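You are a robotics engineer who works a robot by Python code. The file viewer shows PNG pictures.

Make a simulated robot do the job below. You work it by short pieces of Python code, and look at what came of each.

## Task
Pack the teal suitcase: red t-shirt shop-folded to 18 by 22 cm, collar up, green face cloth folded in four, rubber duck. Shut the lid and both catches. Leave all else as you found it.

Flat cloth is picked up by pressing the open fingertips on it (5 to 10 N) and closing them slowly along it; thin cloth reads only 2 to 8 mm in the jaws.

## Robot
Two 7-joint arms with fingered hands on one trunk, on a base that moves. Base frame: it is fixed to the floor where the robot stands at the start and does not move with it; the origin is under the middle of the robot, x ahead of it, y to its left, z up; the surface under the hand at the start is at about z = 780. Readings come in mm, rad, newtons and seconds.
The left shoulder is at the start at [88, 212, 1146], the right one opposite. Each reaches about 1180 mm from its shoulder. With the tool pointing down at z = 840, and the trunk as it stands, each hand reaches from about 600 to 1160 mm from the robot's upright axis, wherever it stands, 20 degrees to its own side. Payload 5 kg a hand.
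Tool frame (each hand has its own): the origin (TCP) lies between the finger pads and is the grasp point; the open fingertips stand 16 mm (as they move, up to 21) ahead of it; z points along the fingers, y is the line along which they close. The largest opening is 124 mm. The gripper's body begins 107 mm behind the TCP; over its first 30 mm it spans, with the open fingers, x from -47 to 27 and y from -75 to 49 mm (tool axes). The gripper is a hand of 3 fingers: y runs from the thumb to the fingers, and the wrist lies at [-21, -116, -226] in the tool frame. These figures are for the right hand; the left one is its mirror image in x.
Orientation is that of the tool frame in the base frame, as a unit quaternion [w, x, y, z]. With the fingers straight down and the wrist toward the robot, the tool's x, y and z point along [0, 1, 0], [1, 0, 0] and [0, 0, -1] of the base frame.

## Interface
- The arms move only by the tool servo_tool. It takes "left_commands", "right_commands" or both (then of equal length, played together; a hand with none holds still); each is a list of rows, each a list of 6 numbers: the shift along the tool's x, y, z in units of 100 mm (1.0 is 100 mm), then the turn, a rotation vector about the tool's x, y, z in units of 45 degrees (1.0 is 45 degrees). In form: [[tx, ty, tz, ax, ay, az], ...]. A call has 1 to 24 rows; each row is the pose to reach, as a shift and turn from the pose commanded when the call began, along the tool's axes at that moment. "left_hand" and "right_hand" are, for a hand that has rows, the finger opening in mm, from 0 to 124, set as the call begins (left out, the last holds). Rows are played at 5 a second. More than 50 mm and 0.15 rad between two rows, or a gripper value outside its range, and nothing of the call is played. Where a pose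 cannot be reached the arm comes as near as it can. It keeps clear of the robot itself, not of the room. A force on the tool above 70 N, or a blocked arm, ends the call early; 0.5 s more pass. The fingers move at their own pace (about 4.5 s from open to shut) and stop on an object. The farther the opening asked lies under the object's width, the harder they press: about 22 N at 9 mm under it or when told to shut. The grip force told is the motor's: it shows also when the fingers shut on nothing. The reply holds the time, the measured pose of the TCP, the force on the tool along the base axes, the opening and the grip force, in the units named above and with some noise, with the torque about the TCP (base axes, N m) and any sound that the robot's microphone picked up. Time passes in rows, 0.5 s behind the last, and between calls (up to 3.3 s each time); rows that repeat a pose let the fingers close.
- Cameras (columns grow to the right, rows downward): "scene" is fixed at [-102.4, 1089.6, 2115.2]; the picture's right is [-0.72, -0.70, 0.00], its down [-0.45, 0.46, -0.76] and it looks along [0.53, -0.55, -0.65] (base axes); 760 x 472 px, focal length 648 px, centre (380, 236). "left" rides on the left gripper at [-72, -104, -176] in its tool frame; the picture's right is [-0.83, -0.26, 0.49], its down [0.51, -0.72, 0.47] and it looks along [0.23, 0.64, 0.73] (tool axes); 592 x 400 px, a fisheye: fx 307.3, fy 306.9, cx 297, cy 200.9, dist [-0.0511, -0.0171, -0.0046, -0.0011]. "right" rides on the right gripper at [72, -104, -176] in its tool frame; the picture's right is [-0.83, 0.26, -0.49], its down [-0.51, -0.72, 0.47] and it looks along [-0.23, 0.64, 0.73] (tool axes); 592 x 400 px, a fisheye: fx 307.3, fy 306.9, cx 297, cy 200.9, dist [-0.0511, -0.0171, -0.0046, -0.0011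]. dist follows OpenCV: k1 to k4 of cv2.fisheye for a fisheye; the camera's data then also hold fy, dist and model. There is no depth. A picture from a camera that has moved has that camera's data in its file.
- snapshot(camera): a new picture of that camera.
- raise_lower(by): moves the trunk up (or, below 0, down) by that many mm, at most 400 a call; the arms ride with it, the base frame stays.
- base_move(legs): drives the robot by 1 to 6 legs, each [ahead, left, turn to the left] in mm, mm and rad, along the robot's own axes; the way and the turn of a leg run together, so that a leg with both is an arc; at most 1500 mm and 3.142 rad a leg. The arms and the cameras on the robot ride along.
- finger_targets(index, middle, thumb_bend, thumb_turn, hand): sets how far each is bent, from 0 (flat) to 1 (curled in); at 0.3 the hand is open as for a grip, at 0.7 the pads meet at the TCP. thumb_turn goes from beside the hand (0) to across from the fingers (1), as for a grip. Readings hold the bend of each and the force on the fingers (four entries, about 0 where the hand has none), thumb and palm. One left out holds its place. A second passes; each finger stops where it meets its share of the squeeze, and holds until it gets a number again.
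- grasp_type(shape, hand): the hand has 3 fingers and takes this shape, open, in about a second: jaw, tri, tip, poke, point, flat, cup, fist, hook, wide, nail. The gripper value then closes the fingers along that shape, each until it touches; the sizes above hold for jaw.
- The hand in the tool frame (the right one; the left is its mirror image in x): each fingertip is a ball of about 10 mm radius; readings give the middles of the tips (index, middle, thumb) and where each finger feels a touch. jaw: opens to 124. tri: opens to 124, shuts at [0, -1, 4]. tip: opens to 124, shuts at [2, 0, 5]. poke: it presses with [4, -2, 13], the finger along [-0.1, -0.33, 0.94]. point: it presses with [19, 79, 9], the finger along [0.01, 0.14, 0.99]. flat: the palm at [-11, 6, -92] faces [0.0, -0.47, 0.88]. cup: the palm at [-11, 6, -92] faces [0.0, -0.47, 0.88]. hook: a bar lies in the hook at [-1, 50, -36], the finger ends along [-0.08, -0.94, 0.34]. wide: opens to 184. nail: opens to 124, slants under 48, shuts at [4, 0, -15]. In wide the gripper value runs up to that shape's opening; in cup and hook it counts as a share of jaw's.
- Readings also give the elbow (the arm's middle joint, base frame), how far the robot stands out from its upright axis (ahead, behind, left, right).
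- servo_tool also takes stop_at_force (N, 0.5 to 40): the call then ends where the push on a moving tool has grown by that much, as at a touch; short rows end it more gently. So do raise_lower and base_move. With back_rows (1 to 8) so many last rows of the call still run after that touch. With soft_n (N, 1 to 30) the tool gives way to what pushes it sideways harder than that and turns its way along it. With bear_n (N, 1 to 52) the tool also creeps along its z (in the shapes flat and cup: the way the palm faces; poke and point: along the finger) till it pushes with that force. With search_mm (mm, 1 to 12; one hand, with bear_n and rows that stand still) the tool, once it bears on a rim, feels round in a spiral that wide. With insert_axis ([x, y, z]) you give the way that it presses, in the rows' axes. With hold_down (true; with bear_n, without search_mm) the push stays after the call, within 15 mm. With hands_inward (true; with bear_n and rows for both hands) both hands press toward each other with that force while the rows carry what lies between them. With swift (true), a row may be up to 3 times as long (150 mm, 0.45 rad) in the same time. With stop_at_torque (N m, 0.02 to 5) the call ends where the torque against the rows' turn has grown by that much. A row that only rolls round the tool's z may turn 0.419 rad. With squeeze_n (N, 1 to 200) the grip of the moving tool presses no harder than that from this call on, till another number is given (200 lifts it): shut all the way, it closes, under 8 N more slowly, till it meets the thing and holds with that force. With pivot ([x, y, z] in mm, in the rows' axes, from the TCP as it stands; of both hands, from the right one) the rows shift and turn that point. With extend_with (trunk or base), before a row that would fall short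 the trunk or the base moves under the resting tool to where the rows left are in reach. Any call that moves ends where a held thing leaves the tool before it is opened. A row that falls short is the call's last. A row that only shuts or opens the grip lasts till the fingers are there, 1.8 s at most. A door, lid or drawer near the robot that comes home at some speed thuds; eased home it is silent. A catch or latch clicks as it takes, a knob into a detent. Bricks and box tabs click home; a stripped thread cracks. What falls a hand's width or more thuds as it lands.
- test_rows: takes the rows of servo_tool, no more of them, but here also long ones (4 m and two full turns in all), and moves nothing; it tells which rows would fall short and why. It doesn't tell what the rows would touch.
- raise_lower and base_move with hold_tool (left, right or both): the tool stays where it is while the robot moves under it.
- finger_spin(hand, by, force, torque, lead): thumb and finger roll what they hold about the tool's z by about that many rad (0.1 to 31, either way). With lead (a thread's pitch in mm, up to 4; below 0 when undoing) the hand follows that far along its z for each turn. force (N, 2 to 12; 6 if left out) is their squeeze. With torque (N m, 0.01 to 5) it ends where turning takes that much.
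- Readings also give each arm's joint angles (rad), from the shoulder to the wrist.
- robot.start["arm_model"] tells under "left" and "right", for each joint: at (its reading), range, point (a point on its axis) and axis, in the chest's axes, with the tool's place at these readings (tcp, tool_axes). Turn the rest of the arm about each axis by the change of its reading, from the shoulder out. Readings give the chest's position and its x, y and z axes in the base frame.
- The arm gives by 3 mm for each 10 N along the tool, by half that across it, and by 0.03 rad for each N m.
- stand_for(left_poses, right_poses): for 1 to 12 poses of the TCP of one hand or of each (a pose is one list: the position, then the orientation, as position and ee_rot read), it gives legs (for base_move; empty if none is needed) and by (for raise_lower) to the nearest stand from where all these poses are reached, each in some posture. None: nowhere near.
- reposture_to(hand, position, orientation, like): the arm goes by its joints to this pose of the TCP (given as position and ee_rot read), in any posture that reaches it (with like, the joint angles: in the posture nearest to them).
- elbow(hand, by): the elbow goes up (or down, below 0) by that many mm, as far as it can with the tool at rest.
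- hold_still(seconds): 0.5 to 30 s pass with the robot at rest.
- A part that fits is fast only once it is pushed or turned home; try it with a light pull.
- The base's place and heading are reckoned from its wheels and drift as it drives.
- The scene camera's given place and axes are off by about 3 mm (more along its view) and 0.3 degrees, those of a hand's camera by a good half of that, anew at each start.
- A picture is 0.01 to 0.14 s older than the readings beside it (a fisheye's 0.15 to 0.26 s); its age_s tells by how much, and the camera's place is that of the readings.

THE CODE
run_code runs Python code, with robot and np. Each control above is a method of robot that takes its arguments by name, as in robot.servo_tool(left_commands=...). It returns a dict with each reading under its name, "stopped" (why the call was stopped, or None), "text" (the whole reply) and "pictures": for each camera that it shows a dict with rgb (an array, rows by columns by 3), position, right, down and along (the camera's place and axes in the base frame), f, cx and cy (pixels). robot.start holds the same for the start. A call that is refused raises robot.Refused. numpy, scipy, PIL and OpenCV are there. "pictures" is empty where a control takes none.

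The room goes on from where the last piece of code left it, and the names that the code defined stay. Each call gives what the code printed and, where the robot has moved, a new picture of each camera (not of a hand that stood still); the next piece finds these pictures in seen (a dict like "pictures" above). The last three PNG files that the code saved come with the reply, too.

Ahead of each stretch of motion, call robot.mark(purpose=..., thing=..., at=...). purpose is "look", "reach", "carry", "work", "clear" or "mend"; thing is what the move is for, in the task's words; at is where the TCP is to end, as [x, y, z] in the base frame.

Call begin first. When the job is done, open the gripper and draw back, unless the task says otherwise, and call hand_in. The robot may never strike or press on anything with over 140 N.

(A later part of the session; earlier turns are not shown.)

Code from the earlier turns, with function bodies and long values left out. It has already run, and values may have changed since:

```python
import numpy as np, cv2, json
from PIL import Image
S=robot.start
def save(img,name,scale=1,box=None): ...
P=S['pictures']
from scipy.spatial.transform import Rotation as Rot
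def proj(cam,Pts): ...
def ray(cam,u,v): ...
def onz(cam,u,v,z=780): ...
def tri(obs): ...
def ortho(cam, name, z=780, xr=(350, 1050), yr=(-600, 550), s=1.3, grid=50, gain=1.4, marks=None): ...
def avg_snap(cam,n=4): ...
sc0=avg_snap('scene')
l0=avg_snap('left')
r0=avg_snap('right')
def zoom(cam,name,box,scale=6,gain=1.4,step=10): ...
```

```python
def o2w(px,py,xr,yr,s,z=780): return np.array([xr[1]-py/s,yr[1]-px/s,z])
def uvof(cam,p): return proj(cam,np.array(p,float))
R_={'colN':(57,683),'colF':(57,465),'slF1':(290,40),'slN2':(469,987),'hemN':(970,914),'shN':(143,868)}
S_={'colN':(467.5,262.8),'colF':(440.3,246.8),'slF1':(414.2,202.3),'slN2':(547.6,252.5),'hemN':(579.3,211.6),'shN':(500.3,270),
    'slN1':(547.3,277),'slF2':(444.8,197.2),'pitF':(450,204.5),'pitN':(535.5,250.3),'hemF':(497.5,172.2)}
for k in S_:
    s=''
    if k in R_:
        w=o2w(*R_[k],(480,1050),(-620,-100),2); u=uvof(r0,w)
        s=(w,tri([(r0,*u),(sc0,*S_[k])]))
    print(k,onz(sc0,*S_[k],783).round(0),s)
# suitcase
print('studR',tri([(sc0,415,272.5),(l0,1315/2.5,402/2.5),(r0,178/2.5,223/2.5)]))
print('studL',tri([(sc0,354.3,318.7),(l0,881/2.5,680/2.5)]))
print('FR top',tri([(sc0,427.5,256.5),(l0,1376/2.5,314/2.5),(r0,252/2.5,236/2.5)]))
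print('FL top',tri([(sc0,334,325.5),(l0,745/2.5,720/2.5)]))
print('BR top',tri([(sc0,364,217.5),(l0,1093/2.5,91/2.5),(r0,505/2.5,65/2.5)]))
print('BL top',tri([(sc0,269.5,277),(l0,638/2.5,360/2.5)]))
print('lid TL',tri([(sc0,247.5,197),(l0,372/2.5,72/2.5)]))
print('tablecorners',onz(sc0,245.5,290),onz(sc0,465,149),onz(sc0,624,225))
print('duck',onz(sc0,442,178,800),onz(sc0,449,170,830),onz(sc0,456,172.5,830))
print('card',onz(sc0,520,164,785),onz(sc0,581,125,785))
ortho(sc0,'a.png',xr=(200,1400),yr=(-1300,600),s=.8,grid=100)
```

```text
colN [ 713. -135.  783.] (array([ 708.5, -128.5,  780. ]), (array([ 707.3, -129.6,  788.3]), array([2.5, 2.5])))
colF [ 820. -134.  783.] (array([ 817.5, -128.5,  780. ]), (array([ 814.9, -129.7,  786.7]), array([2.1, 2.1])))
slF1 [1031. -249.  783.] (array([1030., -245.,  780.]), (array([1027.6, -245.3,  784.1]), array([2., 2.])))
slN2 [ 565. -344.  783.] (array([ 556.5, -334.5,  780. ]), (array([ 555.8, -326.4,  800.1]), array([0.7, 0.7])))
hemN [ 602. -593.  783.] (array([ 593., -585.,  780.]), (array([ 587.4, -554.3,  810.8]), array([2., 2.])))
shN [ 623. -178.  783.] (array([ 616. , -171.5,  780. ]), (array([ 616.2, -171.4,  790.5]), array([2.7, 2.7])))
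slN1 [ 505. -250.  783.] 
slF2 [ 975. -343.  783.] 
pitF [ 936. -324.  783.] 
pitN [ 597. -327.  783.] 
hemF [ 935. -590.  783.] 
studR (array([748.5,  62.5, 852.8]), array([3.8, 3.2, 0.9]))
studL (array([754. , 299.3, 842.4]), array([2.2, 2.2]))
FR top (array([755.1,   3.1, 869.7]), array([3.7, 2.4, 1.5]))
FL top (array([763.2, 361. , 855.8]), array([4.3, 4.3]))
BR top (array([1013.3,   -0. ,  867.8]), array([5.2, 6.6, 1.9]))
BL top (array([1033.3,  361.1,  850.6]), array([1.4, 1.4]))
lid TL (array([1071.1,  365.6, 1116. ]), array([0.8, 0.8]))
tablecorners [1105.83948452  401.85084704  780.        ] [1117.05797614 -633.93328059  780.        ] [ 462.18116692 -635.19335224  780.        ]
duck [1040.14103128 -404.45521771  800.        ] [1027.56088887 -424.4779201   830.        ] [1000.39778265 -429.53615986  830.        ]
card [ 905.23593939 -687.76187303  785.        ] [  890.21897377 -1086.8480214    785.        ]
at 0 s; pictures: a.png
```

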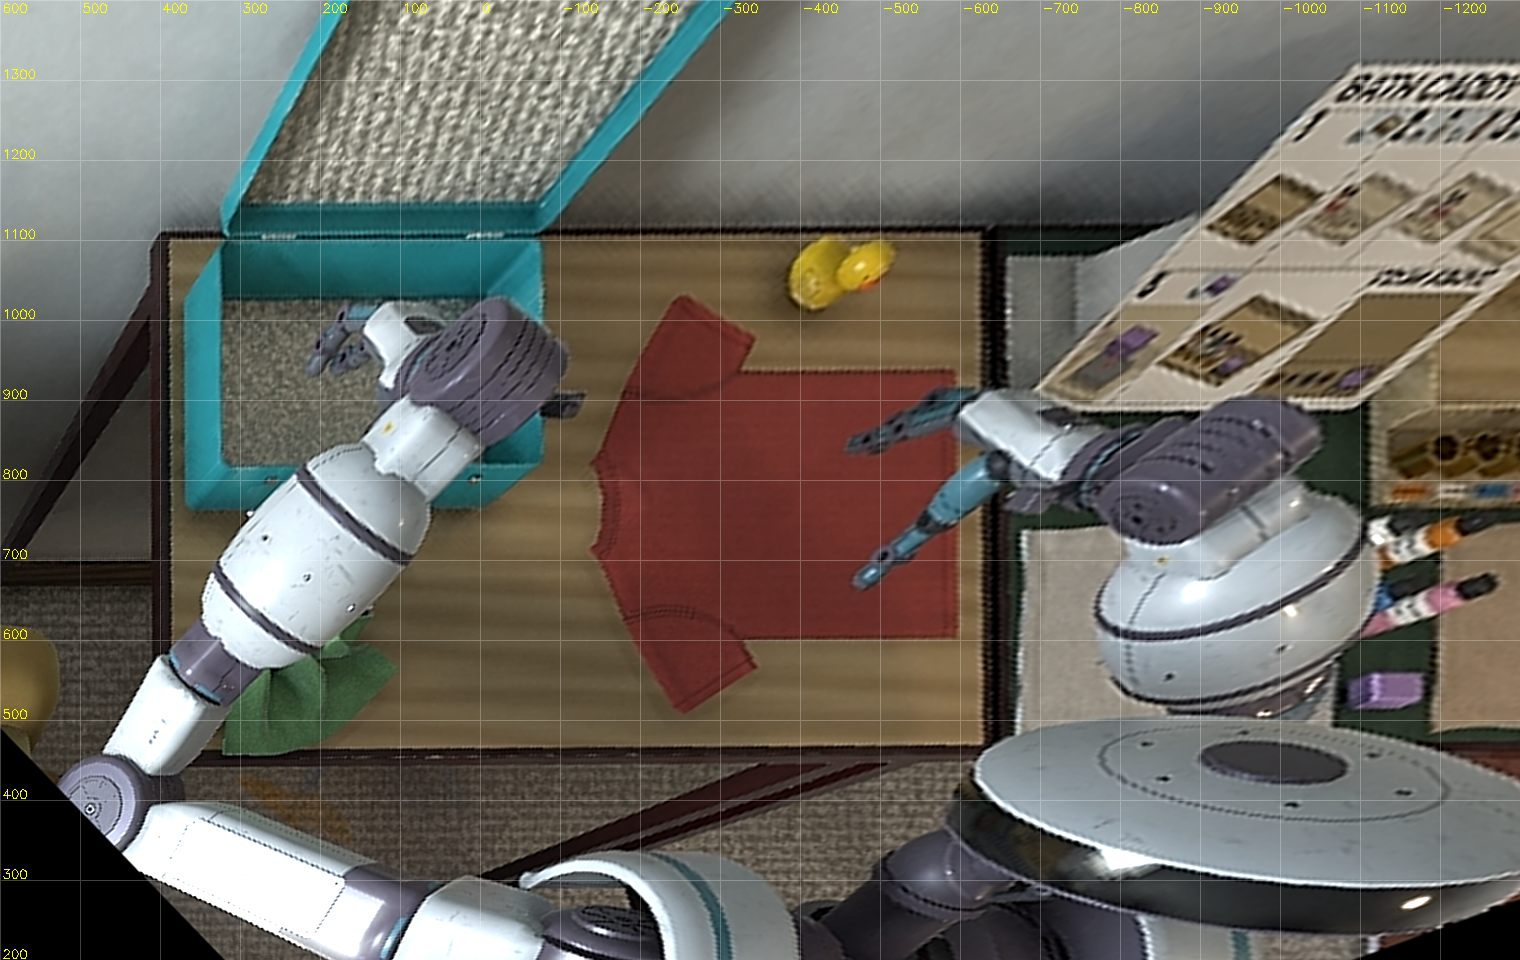

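```python
from scipy.optimize import least_squares
AM=S['arm_model']
def fk(hand,q,st):
    m=AM[hand]; R=np.eye(3); t=np.zeros(3); pts=[]
    for i in range(7):
        p=np.array(m['point'][i]); a=np.array(m['axis'][i]); a=a/np.linalg.norm(a)
        pts.append(R@p+t)
        Ri=Rot.from_rotvec(a*(q[i]-m['at'][i])).as_matrix()
        t=R@(p-Ri@p)+t; R=R@Ri
    tcp=R@np.array(m['tcp'])+t; Rt=R@np.array(m['tool_axes']).T
    C=np.array(st['chest axes']).T; c=np.array(st['chest position'])
    return C@tcp+c, C@Rt, np.array([C@p+c for p in pts])
for h in ('left','right'):
    p,R,pts=fk(h,S[h+'_joint angles'],S); print(h,p.round(),R.round(2),pts.round())
R0=np.array([[0,1,0],[1,0,0],[0,0,-1.]])
def ori(yaw=0,pitch=0,roll=0):
    # yaw about base z (deg); pitch>0: fingers point along tool +y side (away from wrist); roll about tool y
    return Rot.from_euler('z',yaw,degrees=True).as_matrix()@R0@Rot.from_euler('x',-pitch,degrees=True).as_matrix()@Rot.from_euler('y',roll,degrees=True).as_matrix()
print(ori(0,30)[:,2])
def quat(R):
    x,y,z,w=Rot.from_matrix(R).as_quat(); return [w,x,y,z]
def q2R(q): return Rot.from_quat([q[1],q[2],q[3],q[0]]).as_matrix()
def ik(hand,p,R,st,q0,ez=None,w=3.):
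    rng=np.array(AM[hand]['range']); q0=np.clip(np.array(q0),rng[:,0]+.031,rng[:,1]-.031)
    def f(q):
        pp,RR,pts=fk(hand,q,st)
        r=[(pp-p),300*Rot.from_matrix(RR@R.T).as_rotvec(),w*(q-q0)]
        if ez is not None: r.append([0.05*(pts[3][2]-ez)])
        return np.concatenate(r)
    s=least_squares(f,q0,bounds=(rng[:,0]+.03,rng[:,1]-.03))
    pp,RR,pts=fk(hand,s.x,st)
    return s.x,np.linalg.norm(pp-p),np.degrees(np.linalg.norm(Rot.from_matrix(RR@R.T).as_rotvec())),pts[3]
def shifted(st,dx,dy,dz=0):
    s=dict(st); s['chest position']=np.array(st['chest position'])+[dx,dy,dz]; return s
np.set_printoptions(suppress=True,precision=2,linewidth=170)
for dx in (0,-80):
  st=shifted(S,dx,-380)
  for h,pts in (('left',[((545,-280,796),0),((800,-280,810),-20),((980,-280,796),0),((720,-280,810),30)]),('right',[((620,-560,796),0),((730,-560,810),-20),((900,-560,796),0),((790,-560,810),30)])):
    q=S[h+'_joint angles']
    for p,pi in pts:
        q,e,a,el=ik(h,np.array(p),ori(0,pi),st,q); print(dx,h,p,pi,q,round(e,1),round(a,1),el.round())
print(robot.stand_for(left_poses=[[545,-280,796]+quat(ori()),[980,-280,796]+quat(ori())],right_poses=[[620,-560,796]+quat(ori()),[900,-560,796]+quat(ori())]))
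```

```text
left [721. 308. 967.] [[ 0.    1.   -0.  ]
 [ 1.   -0.   -0.01]
 [-0.01 -0.   -1.  ]] [[  88.  128. 1146.]
 [  88.  212. 1146.]
 [ 159.  298. 1056.]
 [ 355.  495.  865.]
 [ 456.  454.  963.]
 [ 606.  331. 1192.]
 [ 639.  331. 1148.]]
right [ 640. -267.  963.] [[-0.    1.    0.01]
 [ 1.    0.    0.  ]
 [ 0.    0.01 -1.  ]] [[  88. -128. 1146.]
 [  88. -212. 1146.]
 [ 140. -337. 1099.]
 [ 294. -619.  998.]
 [ 388. -525. 1057.]
 [ 522. -290. 1187.]
 [ 556. -289. 1143.]]
[ 0.5        0.        -0.8660254]
0 left (545, -280, 796) 0 [ 0.89  0.48 -0.57  2.47  0.21 -1.91  0.78] 0.0 0.0 [251.  37. 744.]
0 left (800, -280, 810) -20 [ 1.36  0.26 -0.49  1.61  0.46 -1.91  0.52] 0.0 0.0 [440. -62. 838.]
0 left (980, -280, 796) 0 [ 1.49  0.2  -0.54  1.24  0.31 -1.38  0.43] 0.0 0.0 [480. -90. 880.]
0 left (720, -280, 810) 30 [ 0.83  0.41 -0.51  2.23 -0.19 -1.27  0.68] 0.0 0.0 [231.   4. 722.]
0 right (620, -560, 796) 0 [ 1.2   0.91 -0.81  2.32 -2.58  1.56 -2.1 ] 0.0 0.0 [ 292. -953.  905.]
0 right (730, -560, 810) -20 [ 1.45  0.68 -0.8   1.84 -2.26  1.74 -2.35] 0.0 0.0 [ 400. -874.  915.]
0 right (900, -560, 796) 0 [ 1.51  0.58 -0.85  1.55 -2.53  1.34 -2.46] 0.0 0.0 [ 434. -833.  918.]
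0 right (790, -560, 810) 30 [ 2.59  0.59 -2.54  2.06 -2.83  1.07 -0.96] 17.2 8.5 [ 471. -839. 1295.]
-80 left (545, -280, 796) 0 [ 0.99  0.45 -0.55  2.29  0.25 -1.83  0.72] 0.0 0.0 [213.  23. 756.]
-80 left (800, -280, 810) -20 [ 1.49  0.2  -0.5   1.32  0.45 -1.79  0.43] 0.0 0.0 [401. -89. 882.]
-80 left (980, -280, 796) 0 [ 1.66  0.11 -0.55  0.84  0.33 -1.19  0.34] 0.1 0.0 [ 445. -136.  950.]
-80 left (720, -280, 810) 30 [ 0.93  0.32 -0.46  2.04 -0.14 -1.19  0.6 ] 0.0 0.0 [197. -31. 727.]
-80 right (620, -560, 796) 0 [ 1.29  0.83 -0.82  2.12 -2.56  1.51 -2.2 ] 0.0 0.0 [ 252. -926.  903.]
-80 right (730, -560, 810) -20 [ 1.54  0.59 -0.82  1.59 -2.29  1.68 -2.47] 0.0 0.0 [ 360. -836.  930.]
-80 right (900, -560, 796) 0 [ 1.61  0.47 -0.86  1.26 -2.51  1.24 -2.58] 0.0 0.0 [ 398. -783.  942.]
-80 right (790, -560, 810) 30 [ 2.28  0.77 -2.11  1.84 -2.83  0.95 -1.37] 12.6 6.8 [ 373. -901. 1176.]
{'stopped': None, 'text': 'legs: [[150.0, -150.0, 0.0]]\nby: 0.0', 'legs': [[150.0, -150.0, 0.0]], 'by': 0.0, 'pictures': {}}
at 0 s; pictures: scene
```

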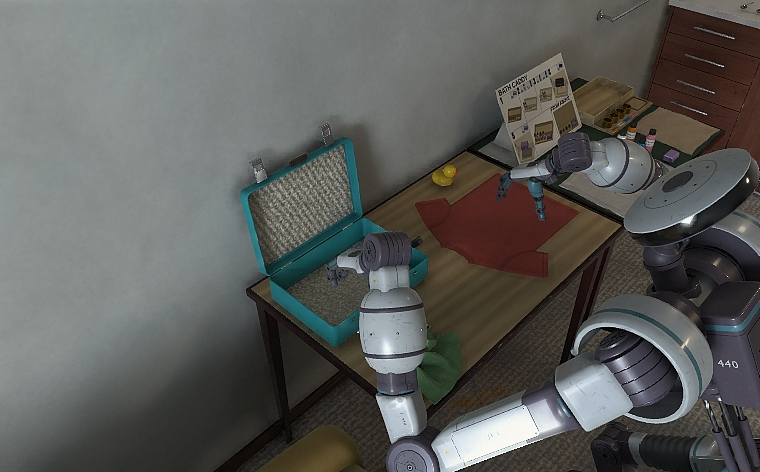

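```python
def Ry(d): return Rot.from_euler('y',d,degrees=True).as_matrix()
def Rx(d): return Rot.from_euler('x',d,degrees=True).as_matrix()
def Rz(d): return Rot.from_euler('z',d,degrees=True).as_matrix()
def ikc(hand,p,R,st,q0):
    # like ik, with a soft push away from the limits
    rng=np.array(AM[hand]['range']); q0=np.clip(np.array(q0),rng[:,0]+.031,rng[:,1]-.031)
    def f(q):
        pp,RR,pts=fk(hand,q,st)
        m=np.minimum(q-rng[:,0],rng[:,1]-q)
        return np.concatenate([(pp-p),300*Rot.from_matrix(RR@R.T).as_rotvec(),2*(q-q0),10*np.maximum(0,.3-m)])
    s=least_squares(f,q0,bounds=(rng[:,0]+.02,rng[:,1]-.02),max_nfev=40)
    pp,RR,pts=fk(hand,s.x,st)
    return s.x,np.linalg.norm(pp-p),np.degrees(np.linalg.norm(Rot.from_matrix(RR@R.T).as_rotvec())),pts[3]
def interp(a,b,n):
    (p0,Ra),(p1,Rb)=a,b; rv=Rot.from_matrix(Rb@Ra.T).as_rotvec()
    return [(np.array(p0,float)+(np.array(p1,float)-p0)*t,Rot.from_rotvec(rv*t).as_matrix()@Ra) for t in np.arange(1,n+1)/n]
def sweep(hand,st,keys,q=None,n=4,verbose=True):
    q=np.array(q if q is not None else st[hand+'_joint angles']); p,R,_=fk(hand,q,st); cur=(p,R); rng=np.array(AM[hand]['range'])
    for k in keys:
        worst=0
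        for p,R in interp(cur,k,n):
            q,e,a,el=ikc(hand,p,R,st,q); worst=max(worst,e+5*a)
        cur=k; m=np.minimum(q-rng[:,0],rng[:,1]-q)
        if verbose: print('  ',hand,np.round(k[0]),q.round(2),'err %.0f'%worst,'marg %.2f j%d'%(m.min(),m.argmin()+1),'elbow',el.round())
    return q
for dx,dy,dz in ((30,-380,0),(30,-380,120)):
    st=shifted(S,dx,dy,dz); print(dx,dy,dz)
    sweep('left',st,[((545,-250,798),ori()),((771,-250,815),Ry(30)@ori()),((980,-250,798),ori()),((755,-250,815),Ry(-40)@ori())])
    sweep('right',st,[((608,-540,798),ori(90)),((738,-520,805),Ry(50)@ori(90)),((915,-540,798),ori(90)),((786,-520,805),Ry(-45)@ori(90))])
```

```text
30 -380 0
   left [ 545 -250  798] [ 1.21  0.85 -0.93  2.49  0.48 -1.75  1.2 ] err 27 marg 0.02 j4 elbow [335. 172. 886.]
   left [ 771 -250  815] [ 1.69  0.63 -1.08  1.67  1.12 -1.72  0.88] err 0 marg 0.29 j6 elbow [488.  90. 982.]
   left [ 980 -250  798] [ 1.72  0.52 -1.12  1.37  0.72 -1.22  0.79] err 0 marg 0.78 j6 elbow [516.  42. 981.]
   left [ 755 -250  815] [ 1.25  0.86 -1.14  2.23 -0.34 -1.25  1.39] err 0 marg 0.28 j4 elbow [339. 175. 894.]
   right [ 608 -540  798] [ 2.65  0.83 -2.55  2.27 -2.03  0.3  -2.98] err 120 marg 0.02 j3 elbow [ 429. -931. 1283.]
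   right [ 738 -520  805] [ 1.31  0.41 -0.43  1.49 -1.37  1.99 -2.98] err 262 marg 0.02 j6 elbow [ 440. -768.  837.]
   right [ 915 -540  798] [ 2.35  0.44 -2.55  1.05 -2.84 -0.93 -1.98] err 307 marg 0.02 j3 elbow [ 557. -776. 1205.]
   right [ 786 -520  805] [ 2.4   0.91 -2.28  2.02 -2.8   0.23 -2.89] err 86 marg 0.06 j5 elbow [ 428. -954. 1202.]
30 -380 120
   left [ 545 -250  798] [ 0.69  0.68 -0.66  2.41  0.11 -1.57  0.91] err 0 marg 0.11 j4 elbow [188. 116. 886.]
   left [ 771 -250  815] [ 1.37  0.51 -0.82  1.59  0.81 -1.73  0.72] err 0 marg 0.28 j6 elbow [443.  41. 982.]
   left [ 980 -250  798] [ 1.46  0.4  -0.86  1.26  0.48 -1.15  0.64] err 0 marg 0.80 j2 elbow [481.  -8. 996.]
   left [ 755 -250  815] [ 0.8   0.65 -0.77  2.05 -0.57 -0.96  1.24] err 0 marg 0.46 j4 elbow [228. 102. 885.]
   right [ 608 -540  798] [ 2.41  0.8  -2.55  2.12 -2.2   0.18 -2.98] err 89 marg 0.02 j3 elbow [ 463. -920. 1326.]
   right [ 738 -520  805] [ 1.21  0.38 -0.43  1.46 -1.54  1.99 -2.98] err 317 marg 0.02 j6 elbow [ 410. -753.  921.]
   right [ 915 -540  798] [ 2.18  0.39 -2.55  0.94 -2.84 -0.88 -2.06] err 329 marg 0.02 j3 elbow [ 569. -756. 1251.]
   right [ 786 -520  805] [ 2.08  0.89 -2.1   1.88 -2.84  0.22 -2.98] err 53 marg 0.02 j5 elbow [ 440. -945. 1224.]
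at 0 s; pictures: none, as the robot has not moved
```

```python
qRu=np.array([1.41,1.06,-.59,2.3,.95,-1.64,.9])
qRu,e,a,el=ikc('right',np.array(S['right_position']),q2R(S['right_ee_rot']),S,qRu);print(qRu,e,a,el)
for dx,dy,dz in ((30,-380,120),(0,-330,120)):
    st=shifted(S,dx,dy,dz); print(dx,dy,dz)
    sweep('right',st,[((608,-540,798),ori(90)),((738,-520,805),Ry(50)@ori(90)),((915,-540,798),ori(90)),((786,-520,805),Ry(-45)@ori(90))],q=qRu)
    print('flipped, yaw 45 / 0')
    sweep('right',st,[((608,-540,798),ori(45)),((738,-520,805),Ry(40)@ori(45)),((915,-540,798),ori(45)),((786,-520,805),Ry(-45)@ori(45))])
    sweep('right',st,[((608,-540,798),ori(0)),((738,-520,805),Ry(40)@ori(0)),((915,-540,798),ori(0)),((786,-520,805),Ry(-45)@ori(0))])
    print('flipped, yaw -90')
    sweep('right',st,[((608,-540,798),ori(-90)),((738,-520,805),Ry(40)@ori(-90)),((915,-540,798),ori(-90)),((786,-520,805),Ry(-45)@ori(-90))])
```

```text
[ 1.41  1.06 -0.59  2.3   0.95 -1.64  0.91] 0.02109348046124883 0.00318858171652308 [ 293.83 -618.94  998.15]
30 -380 120
   right [ 608 -540  798] [ 1.13  0.92 -0.83  1.97  1.47 -1.18 -0.84] err 0 marg 0.54 j4 elbow [ 303. -955. 1013.]
   right [ 738 -520  805] [ 1.65  0.43 -1.27  0.81  2.11 -1.78 -0.91] err 0 marg 0.22 j6 elbow [ 517. -758. 1058.]
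   right [ 915 -540  798] [ 1.71  0.49 -1.22  0.92  1.82 -1.24 -1.33] err 0 marg 0.77 j6 elbow [ 519. -789. 1092.]
   right [ 786 -520  805] [ 1.29  0.92 -1.1   1.89  0.94 -0.52 -0.92] err 0 marg 0.63 j4 elbow [ 336. -952. 1036.]
flipped, yaw 45 / 0
   right [ 608 -540  798] [ 1.34  1.1  -1.24  2.18 -2.3   0.83 -2.77] err 0 marg 0.23 j7 elbow [  299. -1001.  1095.]
   right [ 738 -520  805] [ 1.63  0.7  -1.27  1.5  -1.57  1.34 -2.98] err 54 marg 0.02 j7 elbow [ 460. -874. 1083.]
   right [ 915 -540  798] [ 2.23  0.6  -2.27  1.42 -1.57  0.28 -2.98] err 62 marg 0.02 j7 elbow [ 530. -837. 1276.]
   right [ 786 -520  805] [ 0.99  0.86 -0.81  1.92 -2.84  0.4  -2.98] err 53 marg 0.02 j5 elbow [ 275. -936.  971.]
   right [ 608 -540  798] [ 1.32  0.98 -1.28  2.29 -2.8   1.36 -1.81] err 0 marg 0.06 j5 elbow [ 325. -970. 1057.]
   right [ 738 -520  805] [ 1.59  0.62 -1.19  1.54 -1.98  1.62 -2.32] err 0 marg 0.39 j6 elbow [ 471. -844. 1061.]
   right [ 915 -540  798] [ 1.56  0.63 -1.19  1.5  -2.53  1.1  -2.24] err 0 marg 0.33 j5 elbow [ 463. -848. 1052.]
   right [ 786 -520  805] [ 2.29  0.25 -2.55  1.94 -2.84  1.59 -0.66] err 145 marg 0.02 j3 elbow [ 586. -692. 1304.]
flipped, yaw -90
   right [ 608 -540  798] [ 2.14  0.53 -2.12  2.01 -1.85  1.72 -0.01] err 0 marg 0.29 j6 elbow [ 546. -808. 1242.]
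   right [ 738 -520  805] [ 2.16  0.16 -2.33  1.12 -1.21  1.83 -0.99] err 0 marg 0.18 j6 elbow [ 595. -642. 1249.]
   right [ 915 -540  798] [ 2.17  0.19 -2.27  1.06 -1.63  1.47 -0.67] err 0 marg 0.30 j3 elbow [ 594. -655. 1253.]
   right [ 786 -520  805] [ 2.12  0.38 -2.27  1.84 -2.44  1.68  0.45] err 0 marg 0.29 j3 elbow [ 572. -744. 1231.]
0 -330 120
   right [ 608 -540  798] [ 1.12  0.94 -0.77  1.87  1.55 -1.22 -0.97] err 0 marg 0.64 j4 elbow [ 268. -912. 1020.]
   right [ 738 -520  805] [ 1.74  0.37 -1.47  0.55  2.24 -1.86 -1.1 ] err 0 marg 0.15 j6 elbow [ 512. -680. 1088.]
   right [ 915 -540  798] [ 1.83  0.46 -1.45  0.69  2.07 -1.24 -1.52] err 0 marg 0.66 j4 elbow [ 512. -722. 1131.]
   right [ 786 -520  805] [ 1.52  0.99 -1.37  1.8   1.16 -0.35 -1.03] err 0 marg 0.72 j4 elbow [ 327. -923. 1101.]
flipped, yaw 45 / 0
   right [ 608 -540  798] [ 1.64  1.17 -1.55  2.1  -2.17  0.66 -2.83] err 0 marg 0.17 j7 elbow [ 280. -968. 1160.]
   right [ 738 -520  805] [ 1.66  0.74 -1.29  1.46 -1.57  1.33 -2.98] err 88 marg 0.02 j7 elbow [ 426. -838. 1099.]
   right [ 915 -540  798] [ 2.25  0.61 -2.32  1.38 -1.57  0.24 -2.98] err 94 marg 0.02 j7 elbow [ 497. -793. 1282.]
   right [ 786 -520  805] [ 1.    0.89 -0.81  1.84 -2.84  0.31 -2.98] err 34 marg 0.02 j5 elbow [ 243. -897.  984.]
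   right [ 608 -540  798] [ 1.16  1.03 -1.05  2.23 -2.74  1.27 -1.98] err 0 marg 0.12 j5 elbow [ 254. -935. 1047.]
   right [ 738 -520  805] [ 1.52  0.62 -1.03  1.45 -2.05  1.68 -2.46] err 0 marg 0.33 j6 elbow [ 430. -793. 1042.]
   right [ 915 -540  798] [ 1.49  0.62 -1.02  1.4  -2.52  1.08 -2.42] err 0 marg 0.35 j5 elbow [ 422. -794. 1031.]
   right [ 786 -520  805] [ 0.59  0.33 -0.12  1.86 -2.84  0.41 -2.98] err 83 marg 0.02 j5 elbow [ 129. -693.  813.]
flipped, yaw -90
   right [ 608 -540  798] [ 2.12  0.64 -2.09  1.98 -1.93  1.73 -0.14] err 0 marg 0.28 j6 elbow [ 491. -801. 1236.]
   right [ 738 -520  805] [ 2.15  0.2  -2.33  1.03 -1.27  1.84 -1.1 ] err 0 marg 0.17 j6 elbow [ 562. -610. 1240.]
   right [ 915 -540  798] [ 2.15  0.22 -2.27  0.96 -1.64  1.44 -0.78] err 0 marg 0.30 j3 elbow [ 561. -618. 1243.]
   right [ 786 -520  805] [ 2.13  0.47 -2.27  1.81 -2.5   1.61  0.37] err 0 marg 0.30 j3 elbow [ 526. -734. 1233.]
at 0 s; pictures: none, as the robot has not moved
```

```python
ST=S
def upd(r):
    global ST
    s=dict(ST); s.update({k:v for k,v in r.items() if k not in('pictures',)}); ST=s; return r
def pose(h): return np.array(ST[h+'_position'],float), q2R(ST[h+'_ee_rot'])
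def brief(r=None,hands=('left','right')):
    r=r or ST
    print('t',r.get('time_s'),'stopped',r.get('stopped'),'base',r.get('robot x, y, heading'))
    for h in hands:
        if h+'_position' in r:
            R=q2R(r[h+'_ee_rot'])
            print(' ',h,r[h+'_position'],'z',R[:,2].round(2),'y',R[:,1].round(2),'F',r[h+'_wrist_force'],'w',r[h+'_width'],'g',r[h+'_gripper_force'],'elb',r[h+'_elbow'],'q',np.round(r[h+'_joint angles'],2))
    for l in r.get('text','').split('\n'):
        if any(w in l.lower() for w in('sound','short','heard','click','thud','slip','left the','touch')): print('   >',l)
robot.mark(purpose='reach',thing='red t-shirt',at=[608,-540,900])
r=upd(robot.raise_lower(by=120)); print(r['text'])
r=upd(robot.base_move(legs=[[30,-370,0]])); print(r['text'])
```

```text
time_s: 2.0
left_position: [720.7, 308.7, 1085.2]
left_ee_rot: [0.001, 0.708, 0.706, -0.002]
left_wrist_force: [-0.1, 0.1, 0.1]
left_ft_torque: [-0.04, -0.05, 0.0]
left_width: 123.7
left_gripper_force: 0.1
left_shape: jaw
left_bend: [0.3, 0.3, 0.3, 0.97]
left_finger forces: [0.0, 0.0, 0.1, 0.1, 0.0, 0.1]
left_fingertips: [[-9.3, 70.9, 3.5], [15.7, 71.3, 4.4], [0.2, -71.8, 1.3]]
left_joint angles: [1.143, 0.668, -0.23, 2.011, 0.698, -1.834, 0.457]
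left_elbow: [340.1, 502.2, 999.8]
right_position: [640.0, -267.8, 1080.4]
right_ee_rot: [0.001, 0.706, 0.708, 0.002]
right_wrist_force: [-0.1, 0.0, 0.3]
right_ft_torque: [-0.01, 0.0, 0.0]
right_width: 123.7
right_gripper_force: 0.1
right_shape: jaw
right_bend: [0.3, 0.3, 0.3, 0.97]
right_finger forces: [0.1, 0.0, 0.1, 0.1, 0.0, 0.1]
right_fingertips: [[9.3, 70.7, 3.4], [-15.8, 72.7, 5.1], [-0.7, -71.5, 2.2]]
right_joint angles: [1.389, 1.089, -0.747, 2.243, -2.171, 1.567, -2.218]
right_elbow: [279.0, -623.9, 1146.9]
trunk travel left (down, up): [-458.0, 106.0]
robot x, y, heading: [-2.6, 4.2, 0.001]
stands out: [820.0, 260.0, 600.0, 720.0]
chest position: [47.7, 0.2, 1274.1]
chest axes: [[0.9074, 0.0, -0.4203], [0.0, 1.0, -0.0001], [0.4203, 0.0001, 0.9074]]
time_s: 5.9
left_position: [751.3, -51.4, 1086.7]
left_ee_rot: [0.002, 0.708, 0.706, -0.002]
left_wrist_force: [-0.4, 0.1, -0.2]
left_ft_torque: [-0.01, -0.07, 0.01]
left_width: 123.7
left_gripper_force: 0.0
left_shape: jaw
left_bend: [0.3, 0.3, 0.3, 0.97]
left_finger forces: [0.1, 0.1, 0.0, 0.0, 0.0, 0.1]
left_fingertips: [[-9.3, 70.9, 3.5], [15.7, 71.3, 4.4], [0.2, -71.8, 1.3]]
left_joint angles: [1.145, 0.668, -0.23, 2.011, 0.698, -1.836, 0.457]
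left_elbow: [371.0, 139.8, 1001.2]
right_position: [671.6, -628.3, 1082.3]
right_ee_rot: [0.001, 0.706, 0.708, 0.002]
right_wrist_force: [-0.2, -0.1, 0.1]
right_ft_torque: [0.02, -0.04, 0.02]
right_width: 123.7
right_gripper_force: 0.1
right_shape: jaw
right_bend: [0.3, 0.3, 0.3, 0.97]
right_finger forces: [0.0, 0.1, 0.1, 0.0, 0.1, 0.1]
right_fingertips: [[9.3, 70.7, 3.4], [-15.8, 72.7, 5.1], [-0.7, -71.5, 2.2]]
right_joint angles: [1.391, 1.089, -0.747, 2.243, -2.169, 1.567, -2.218]
right_elbow: [313.0, -986.9, 1147.9]
trunk travel left (down, up): [-458.0, 105.0]
robot x, y, heading: [34.0, -362.3, 0.004]
stands out: [820.0, 260.0, 600.0, 720.0]
chest position: [78.8, -361.6, 1274.3]
chest axes: [[0.9076, 0.0019, -0.4198], [-0.0025, 1.0, -0.001], [0.4198, 0.0019, 0.9076]]
at 6 s; pictures: scene, right, left
```

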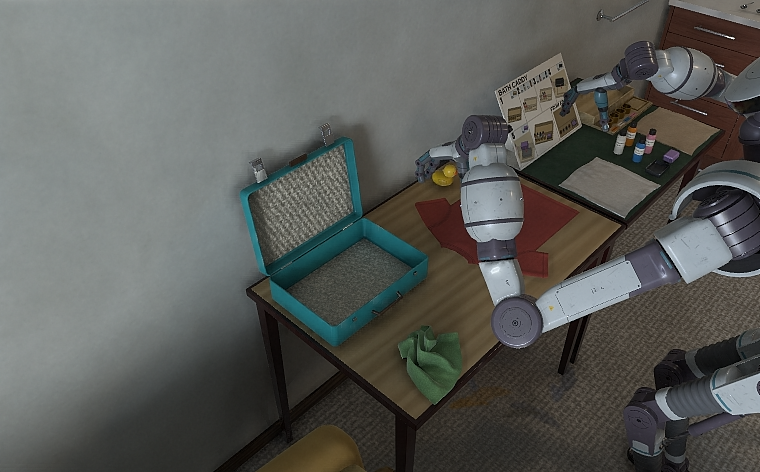

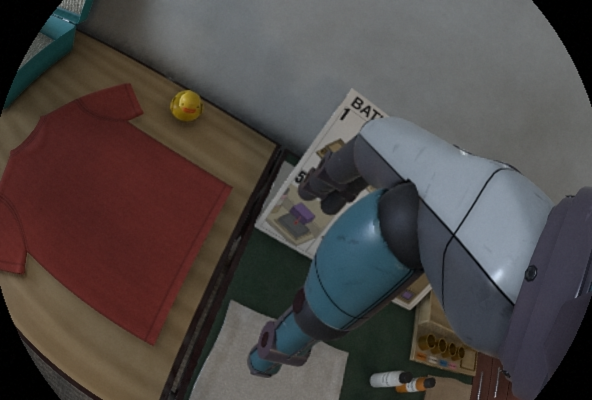

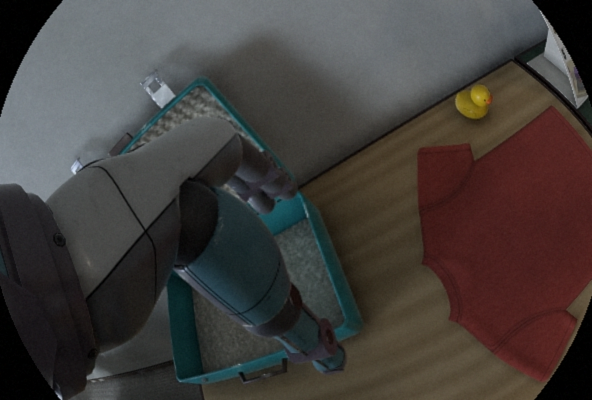

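```python
l1=avg_snap('left',3);r1=avg_snap('right',3);sc1=avg_snap('scene',4)
ortho(l1,'a.png',z=783,xr=(450,1130),yr=(-700,-50),s=1.5,gain=1.7)
ortho(r1,'b.png',z=783,xr=(450,1130),yr=(-700,-50),s=1.5,gain=1.7)
zoom(sc1,'c.png',(380,310,480,420),10,gain=1.7);
```

```text
at 6 s; pictures: a.png, b.png, c.png
```

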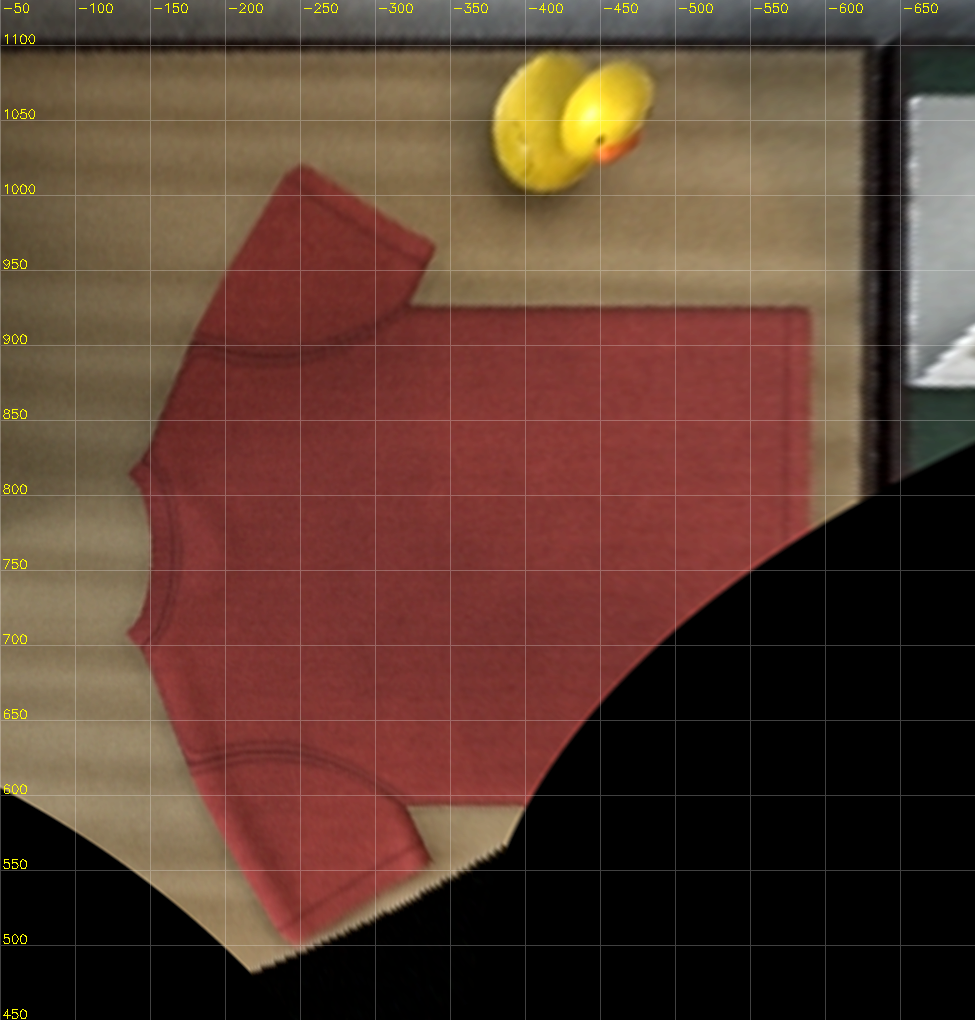

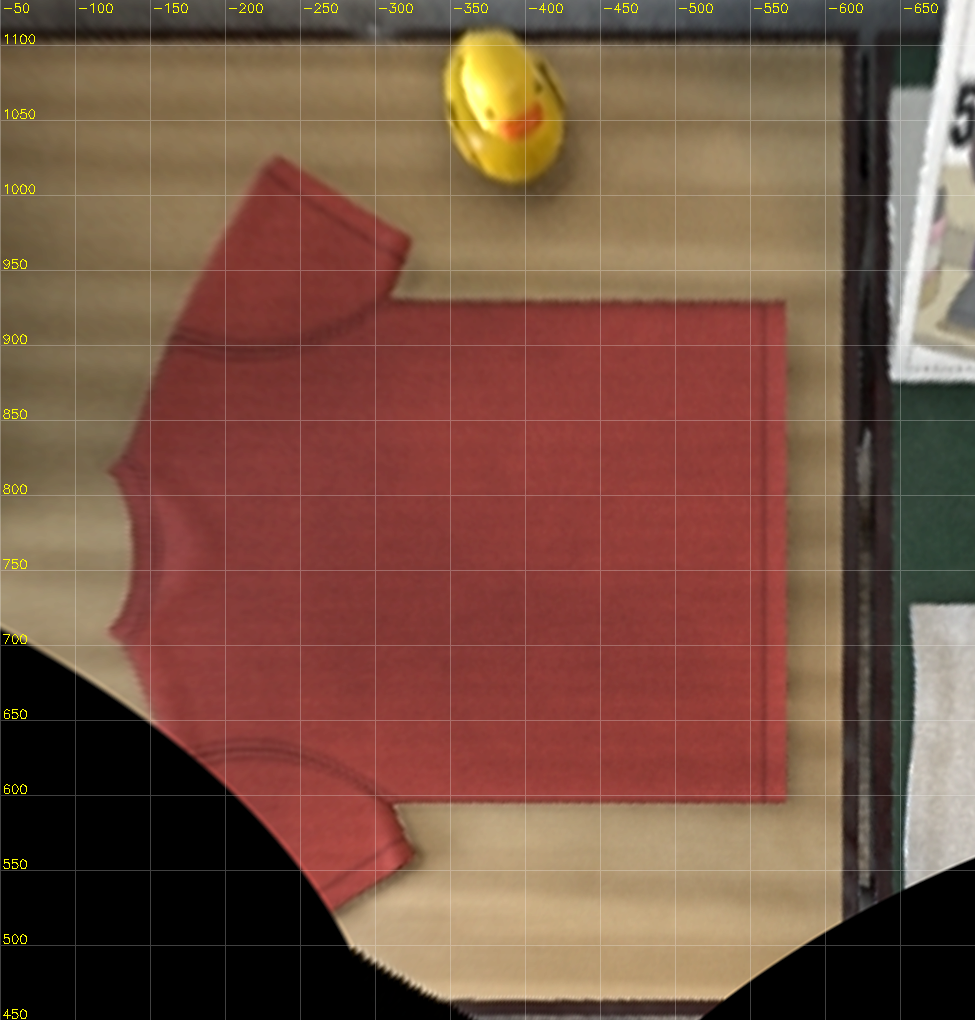

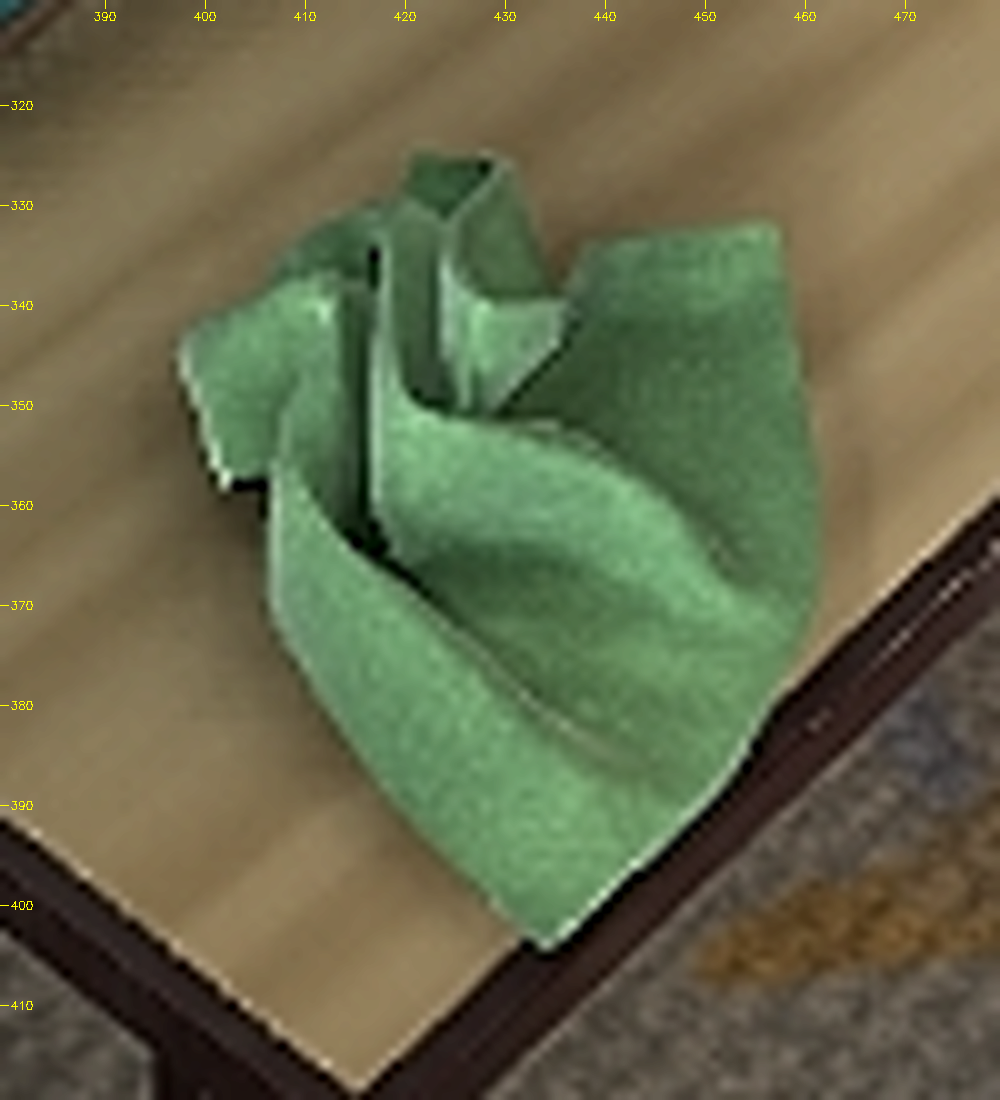

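```python
def rows_for(h,poses,base=None):
    p0,Ra=base if base is not None else pose(h)
    out=[]
    for p,R in poses:
        out.append(list(Ra.T@(np.array(p,float)-p0)/100)+list(Rot.from_matrix(Ra.T@R).as_rotvec()/(np.pi/4)))
    return [[float(v) for v in r] for r in out]
from scipy.interpolate import PchipInterpolator
def flow(start,keys,n=None,v=35,w=.12,ease=True):
    # smooth path through keys; returns n poses
    ks=[start]+[(np.array(k[0],float),k[1]) for k in keys]
    d=[0]
    for a,b in zip(ks[:-1],ks[1:]):
        d.append(d[-1]+max(np.linalg.norm(b[0]-a[0])/v,Rot.from_matrix(b[1]@a[1].T).magnitude()/w,1e-3))
    d=np.array(d)
    need=int(np.ceil(d[-1]*(1.2 if ease else 1)))
    if n is None: return max(need,1)
    f=PchipInterpolator(d,np.array([k[0] for k in ks]),axis=0)
    from scipy.spatial.transform import Slerp
    sl=Slerp(d,Rot.from_matrix(np.array([k[1] for k in ks])))
    t=np.arange(1,n+1)/n
    if ease: t=t-0.3*np.sin(2*np.pi*t)/(2*np.pi)
    return [(f(x),sl(x).as_matrix()) for x in np.clip(t*d[-1],0,d[-1])]
def go(left=None,right=None,lw=None,rw=None,v=35,w=.11,n=None,test=False,hold=0,ease=True,**kw):
    K={h:k for h,k in(('left',left),('right',right)) if k is not None}
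    N=n or max(flow(pose(h),k,None,v,w,ease) for h,k in K.items())
    PS={h:flow(pose(h),k,N,v,w,ease) for h,k in K.items()}
    for h in PS: PS[h]+= [PS[h][-1]]*hold
    N+=hold
    if test:
        idx=np.unique(np.linspace(0,N-1,min(N,24)).round().astype(int))
        print(N,robot.test_rows(**{h+'_commands':rows_for(h,[PS[h][i] for i in idx]) for h in PS})['text']); return
    nc=int(np.ceil(N/24)); cuts=np.linspace(0,N,nc+1).round().astype(int); base={h:None for h in PS}
    for a,b in zip(cuts[:-1],cuts[1:]):
        args={h+'_commands':rows_for(h,PS[h][a:b],base[h]) for h in PS}
        if a==0:
            if lw is not None: args['left_hand']=lw
            if rw is not None: args['right_hand']=rw
        r=upd(robot.servo_tool(**args,**kw)); base={h:PS[h][b-1] for h in PS}
        if r['stopped']: break
    brief(r,tuple(PS)); return r
qa=np.array(ST['right_joint angles']); 
qb,e,a,el=ikc('right',np.array([612,-535,900.]),ori(90),ST,[1.13,0.92,-0.83,1.97,1.47,-1.18,-0.84]); print(qb,e,a,el)
for t in np.linspace(0,1,9):
    p,R,pts=fk('right',qa+(qb-qa)*t,ST); print(p.round(),R[:,2].round(2))
go(left=[((545,-250,860),ori())],test=True)
```

```text
[ 1.15  0.96 -0.81  2.    1.6  -1.28 -0.77] 0.0015108584572784312 0.00036525165694016414 [ 312.44 -948.97 1059.21]
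[ 672. -628. 1082.] [ 0.01  0.   -1.  ]
[ 621. -490. 1098.] [-0.26  0.55 -0.79]
[ 591. -408. 1193.] [-0.42  0.88 -0.2 ]
[ 631. -406. 1300.] [-0.23  0.85  0.47]
[ 731. -462. 1335.] [0.28 0.53 0.8 ]
[ 828. -529. 1258.] [0.82 0.14 0.56]
[ 848. -563. 1103.] [ 0.99 -0.08 -0.1 ]
[ 764. -556.  958.] [ 0.66 -0.09 -0.75]
[ 612. -535.  900.] [ 0.  0. -1.]
13 every row is in reach
left fingertips at the last pose, as now bent (base frame): [[617.0, -260.0, 856.0], [617.0, -235.0, 855.0], [474.0, -251.0, 858.0]]
at 6 s; pictures: scene
```

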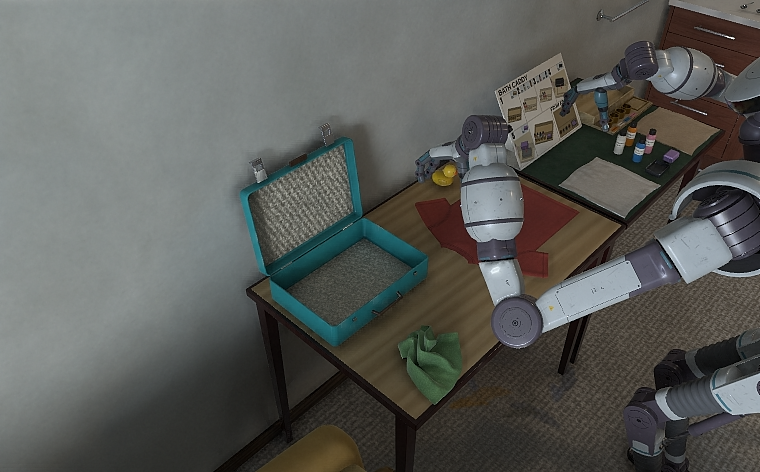

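```python
robot.mark(purpose='reach',thing='red t-shirt',at=[612,-535,900])
try:
    r=upd(robot.reposture_to(hand='right',position=[612,-535,900],orientation=[float(v) for v in quat(ori(90))],like=[float(v) for v in qb])); brief(r)
except robot.Refused as e: print('refused',e)
```

```text
t 12.4 stopped None base [34.0, -362.7, 0.004]
  left [751.7, -52.9, 1087.0] z [-0. -0. -1.] y [ 1. -0.  0.] F [-0.1, -0.2, -0.2] w 123.7 g 0.1 elb [371.0, 139.0, 999.9] q [ 1.14  0.67 -0.23  2.01  0.7  -1.84  0.46]
  right [612.0, -535.1, 900.0] z [ 0.  0. -1.] y [0. 1. 0.] F [-0.1, 0.0, 0.2] w 123.9 g 0.0 elb [313.0, -949.0, 1056.1] q [ 1.15  0.95 -0.81  2.    1.6  -1.28 -0.77]
at 12 s; pictures: scene, right
```

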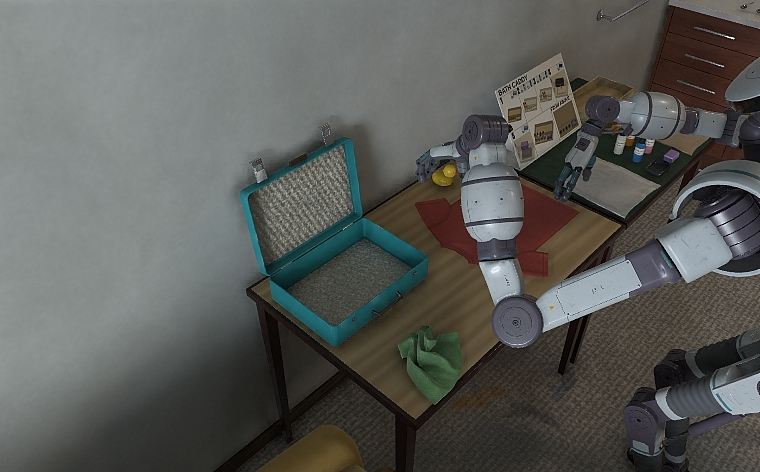

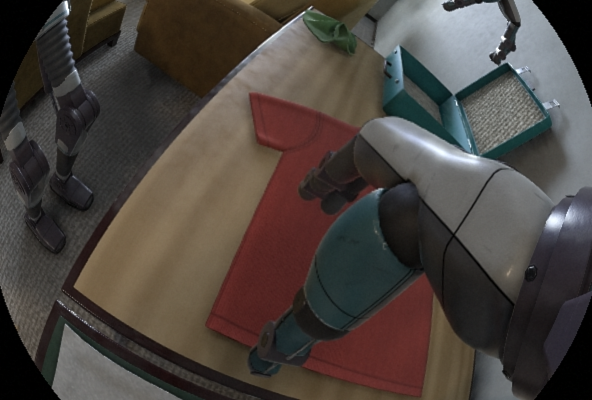

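```python
r2=avg_snap('right',3)
ortho(r2,'a.png',z=785,xr=(430,1000),yr=(-680,-150),s=1.8,gain=1.3)
zoom(r2,'b.png',(180,70,440,400),4,gain=1.2,step=20)
zoom(r1,'c.png',(0,60,280,400),4,gain=1.6,step=20);
```

```text
at 12 s; pictures: a.png, b.png, c.png
```

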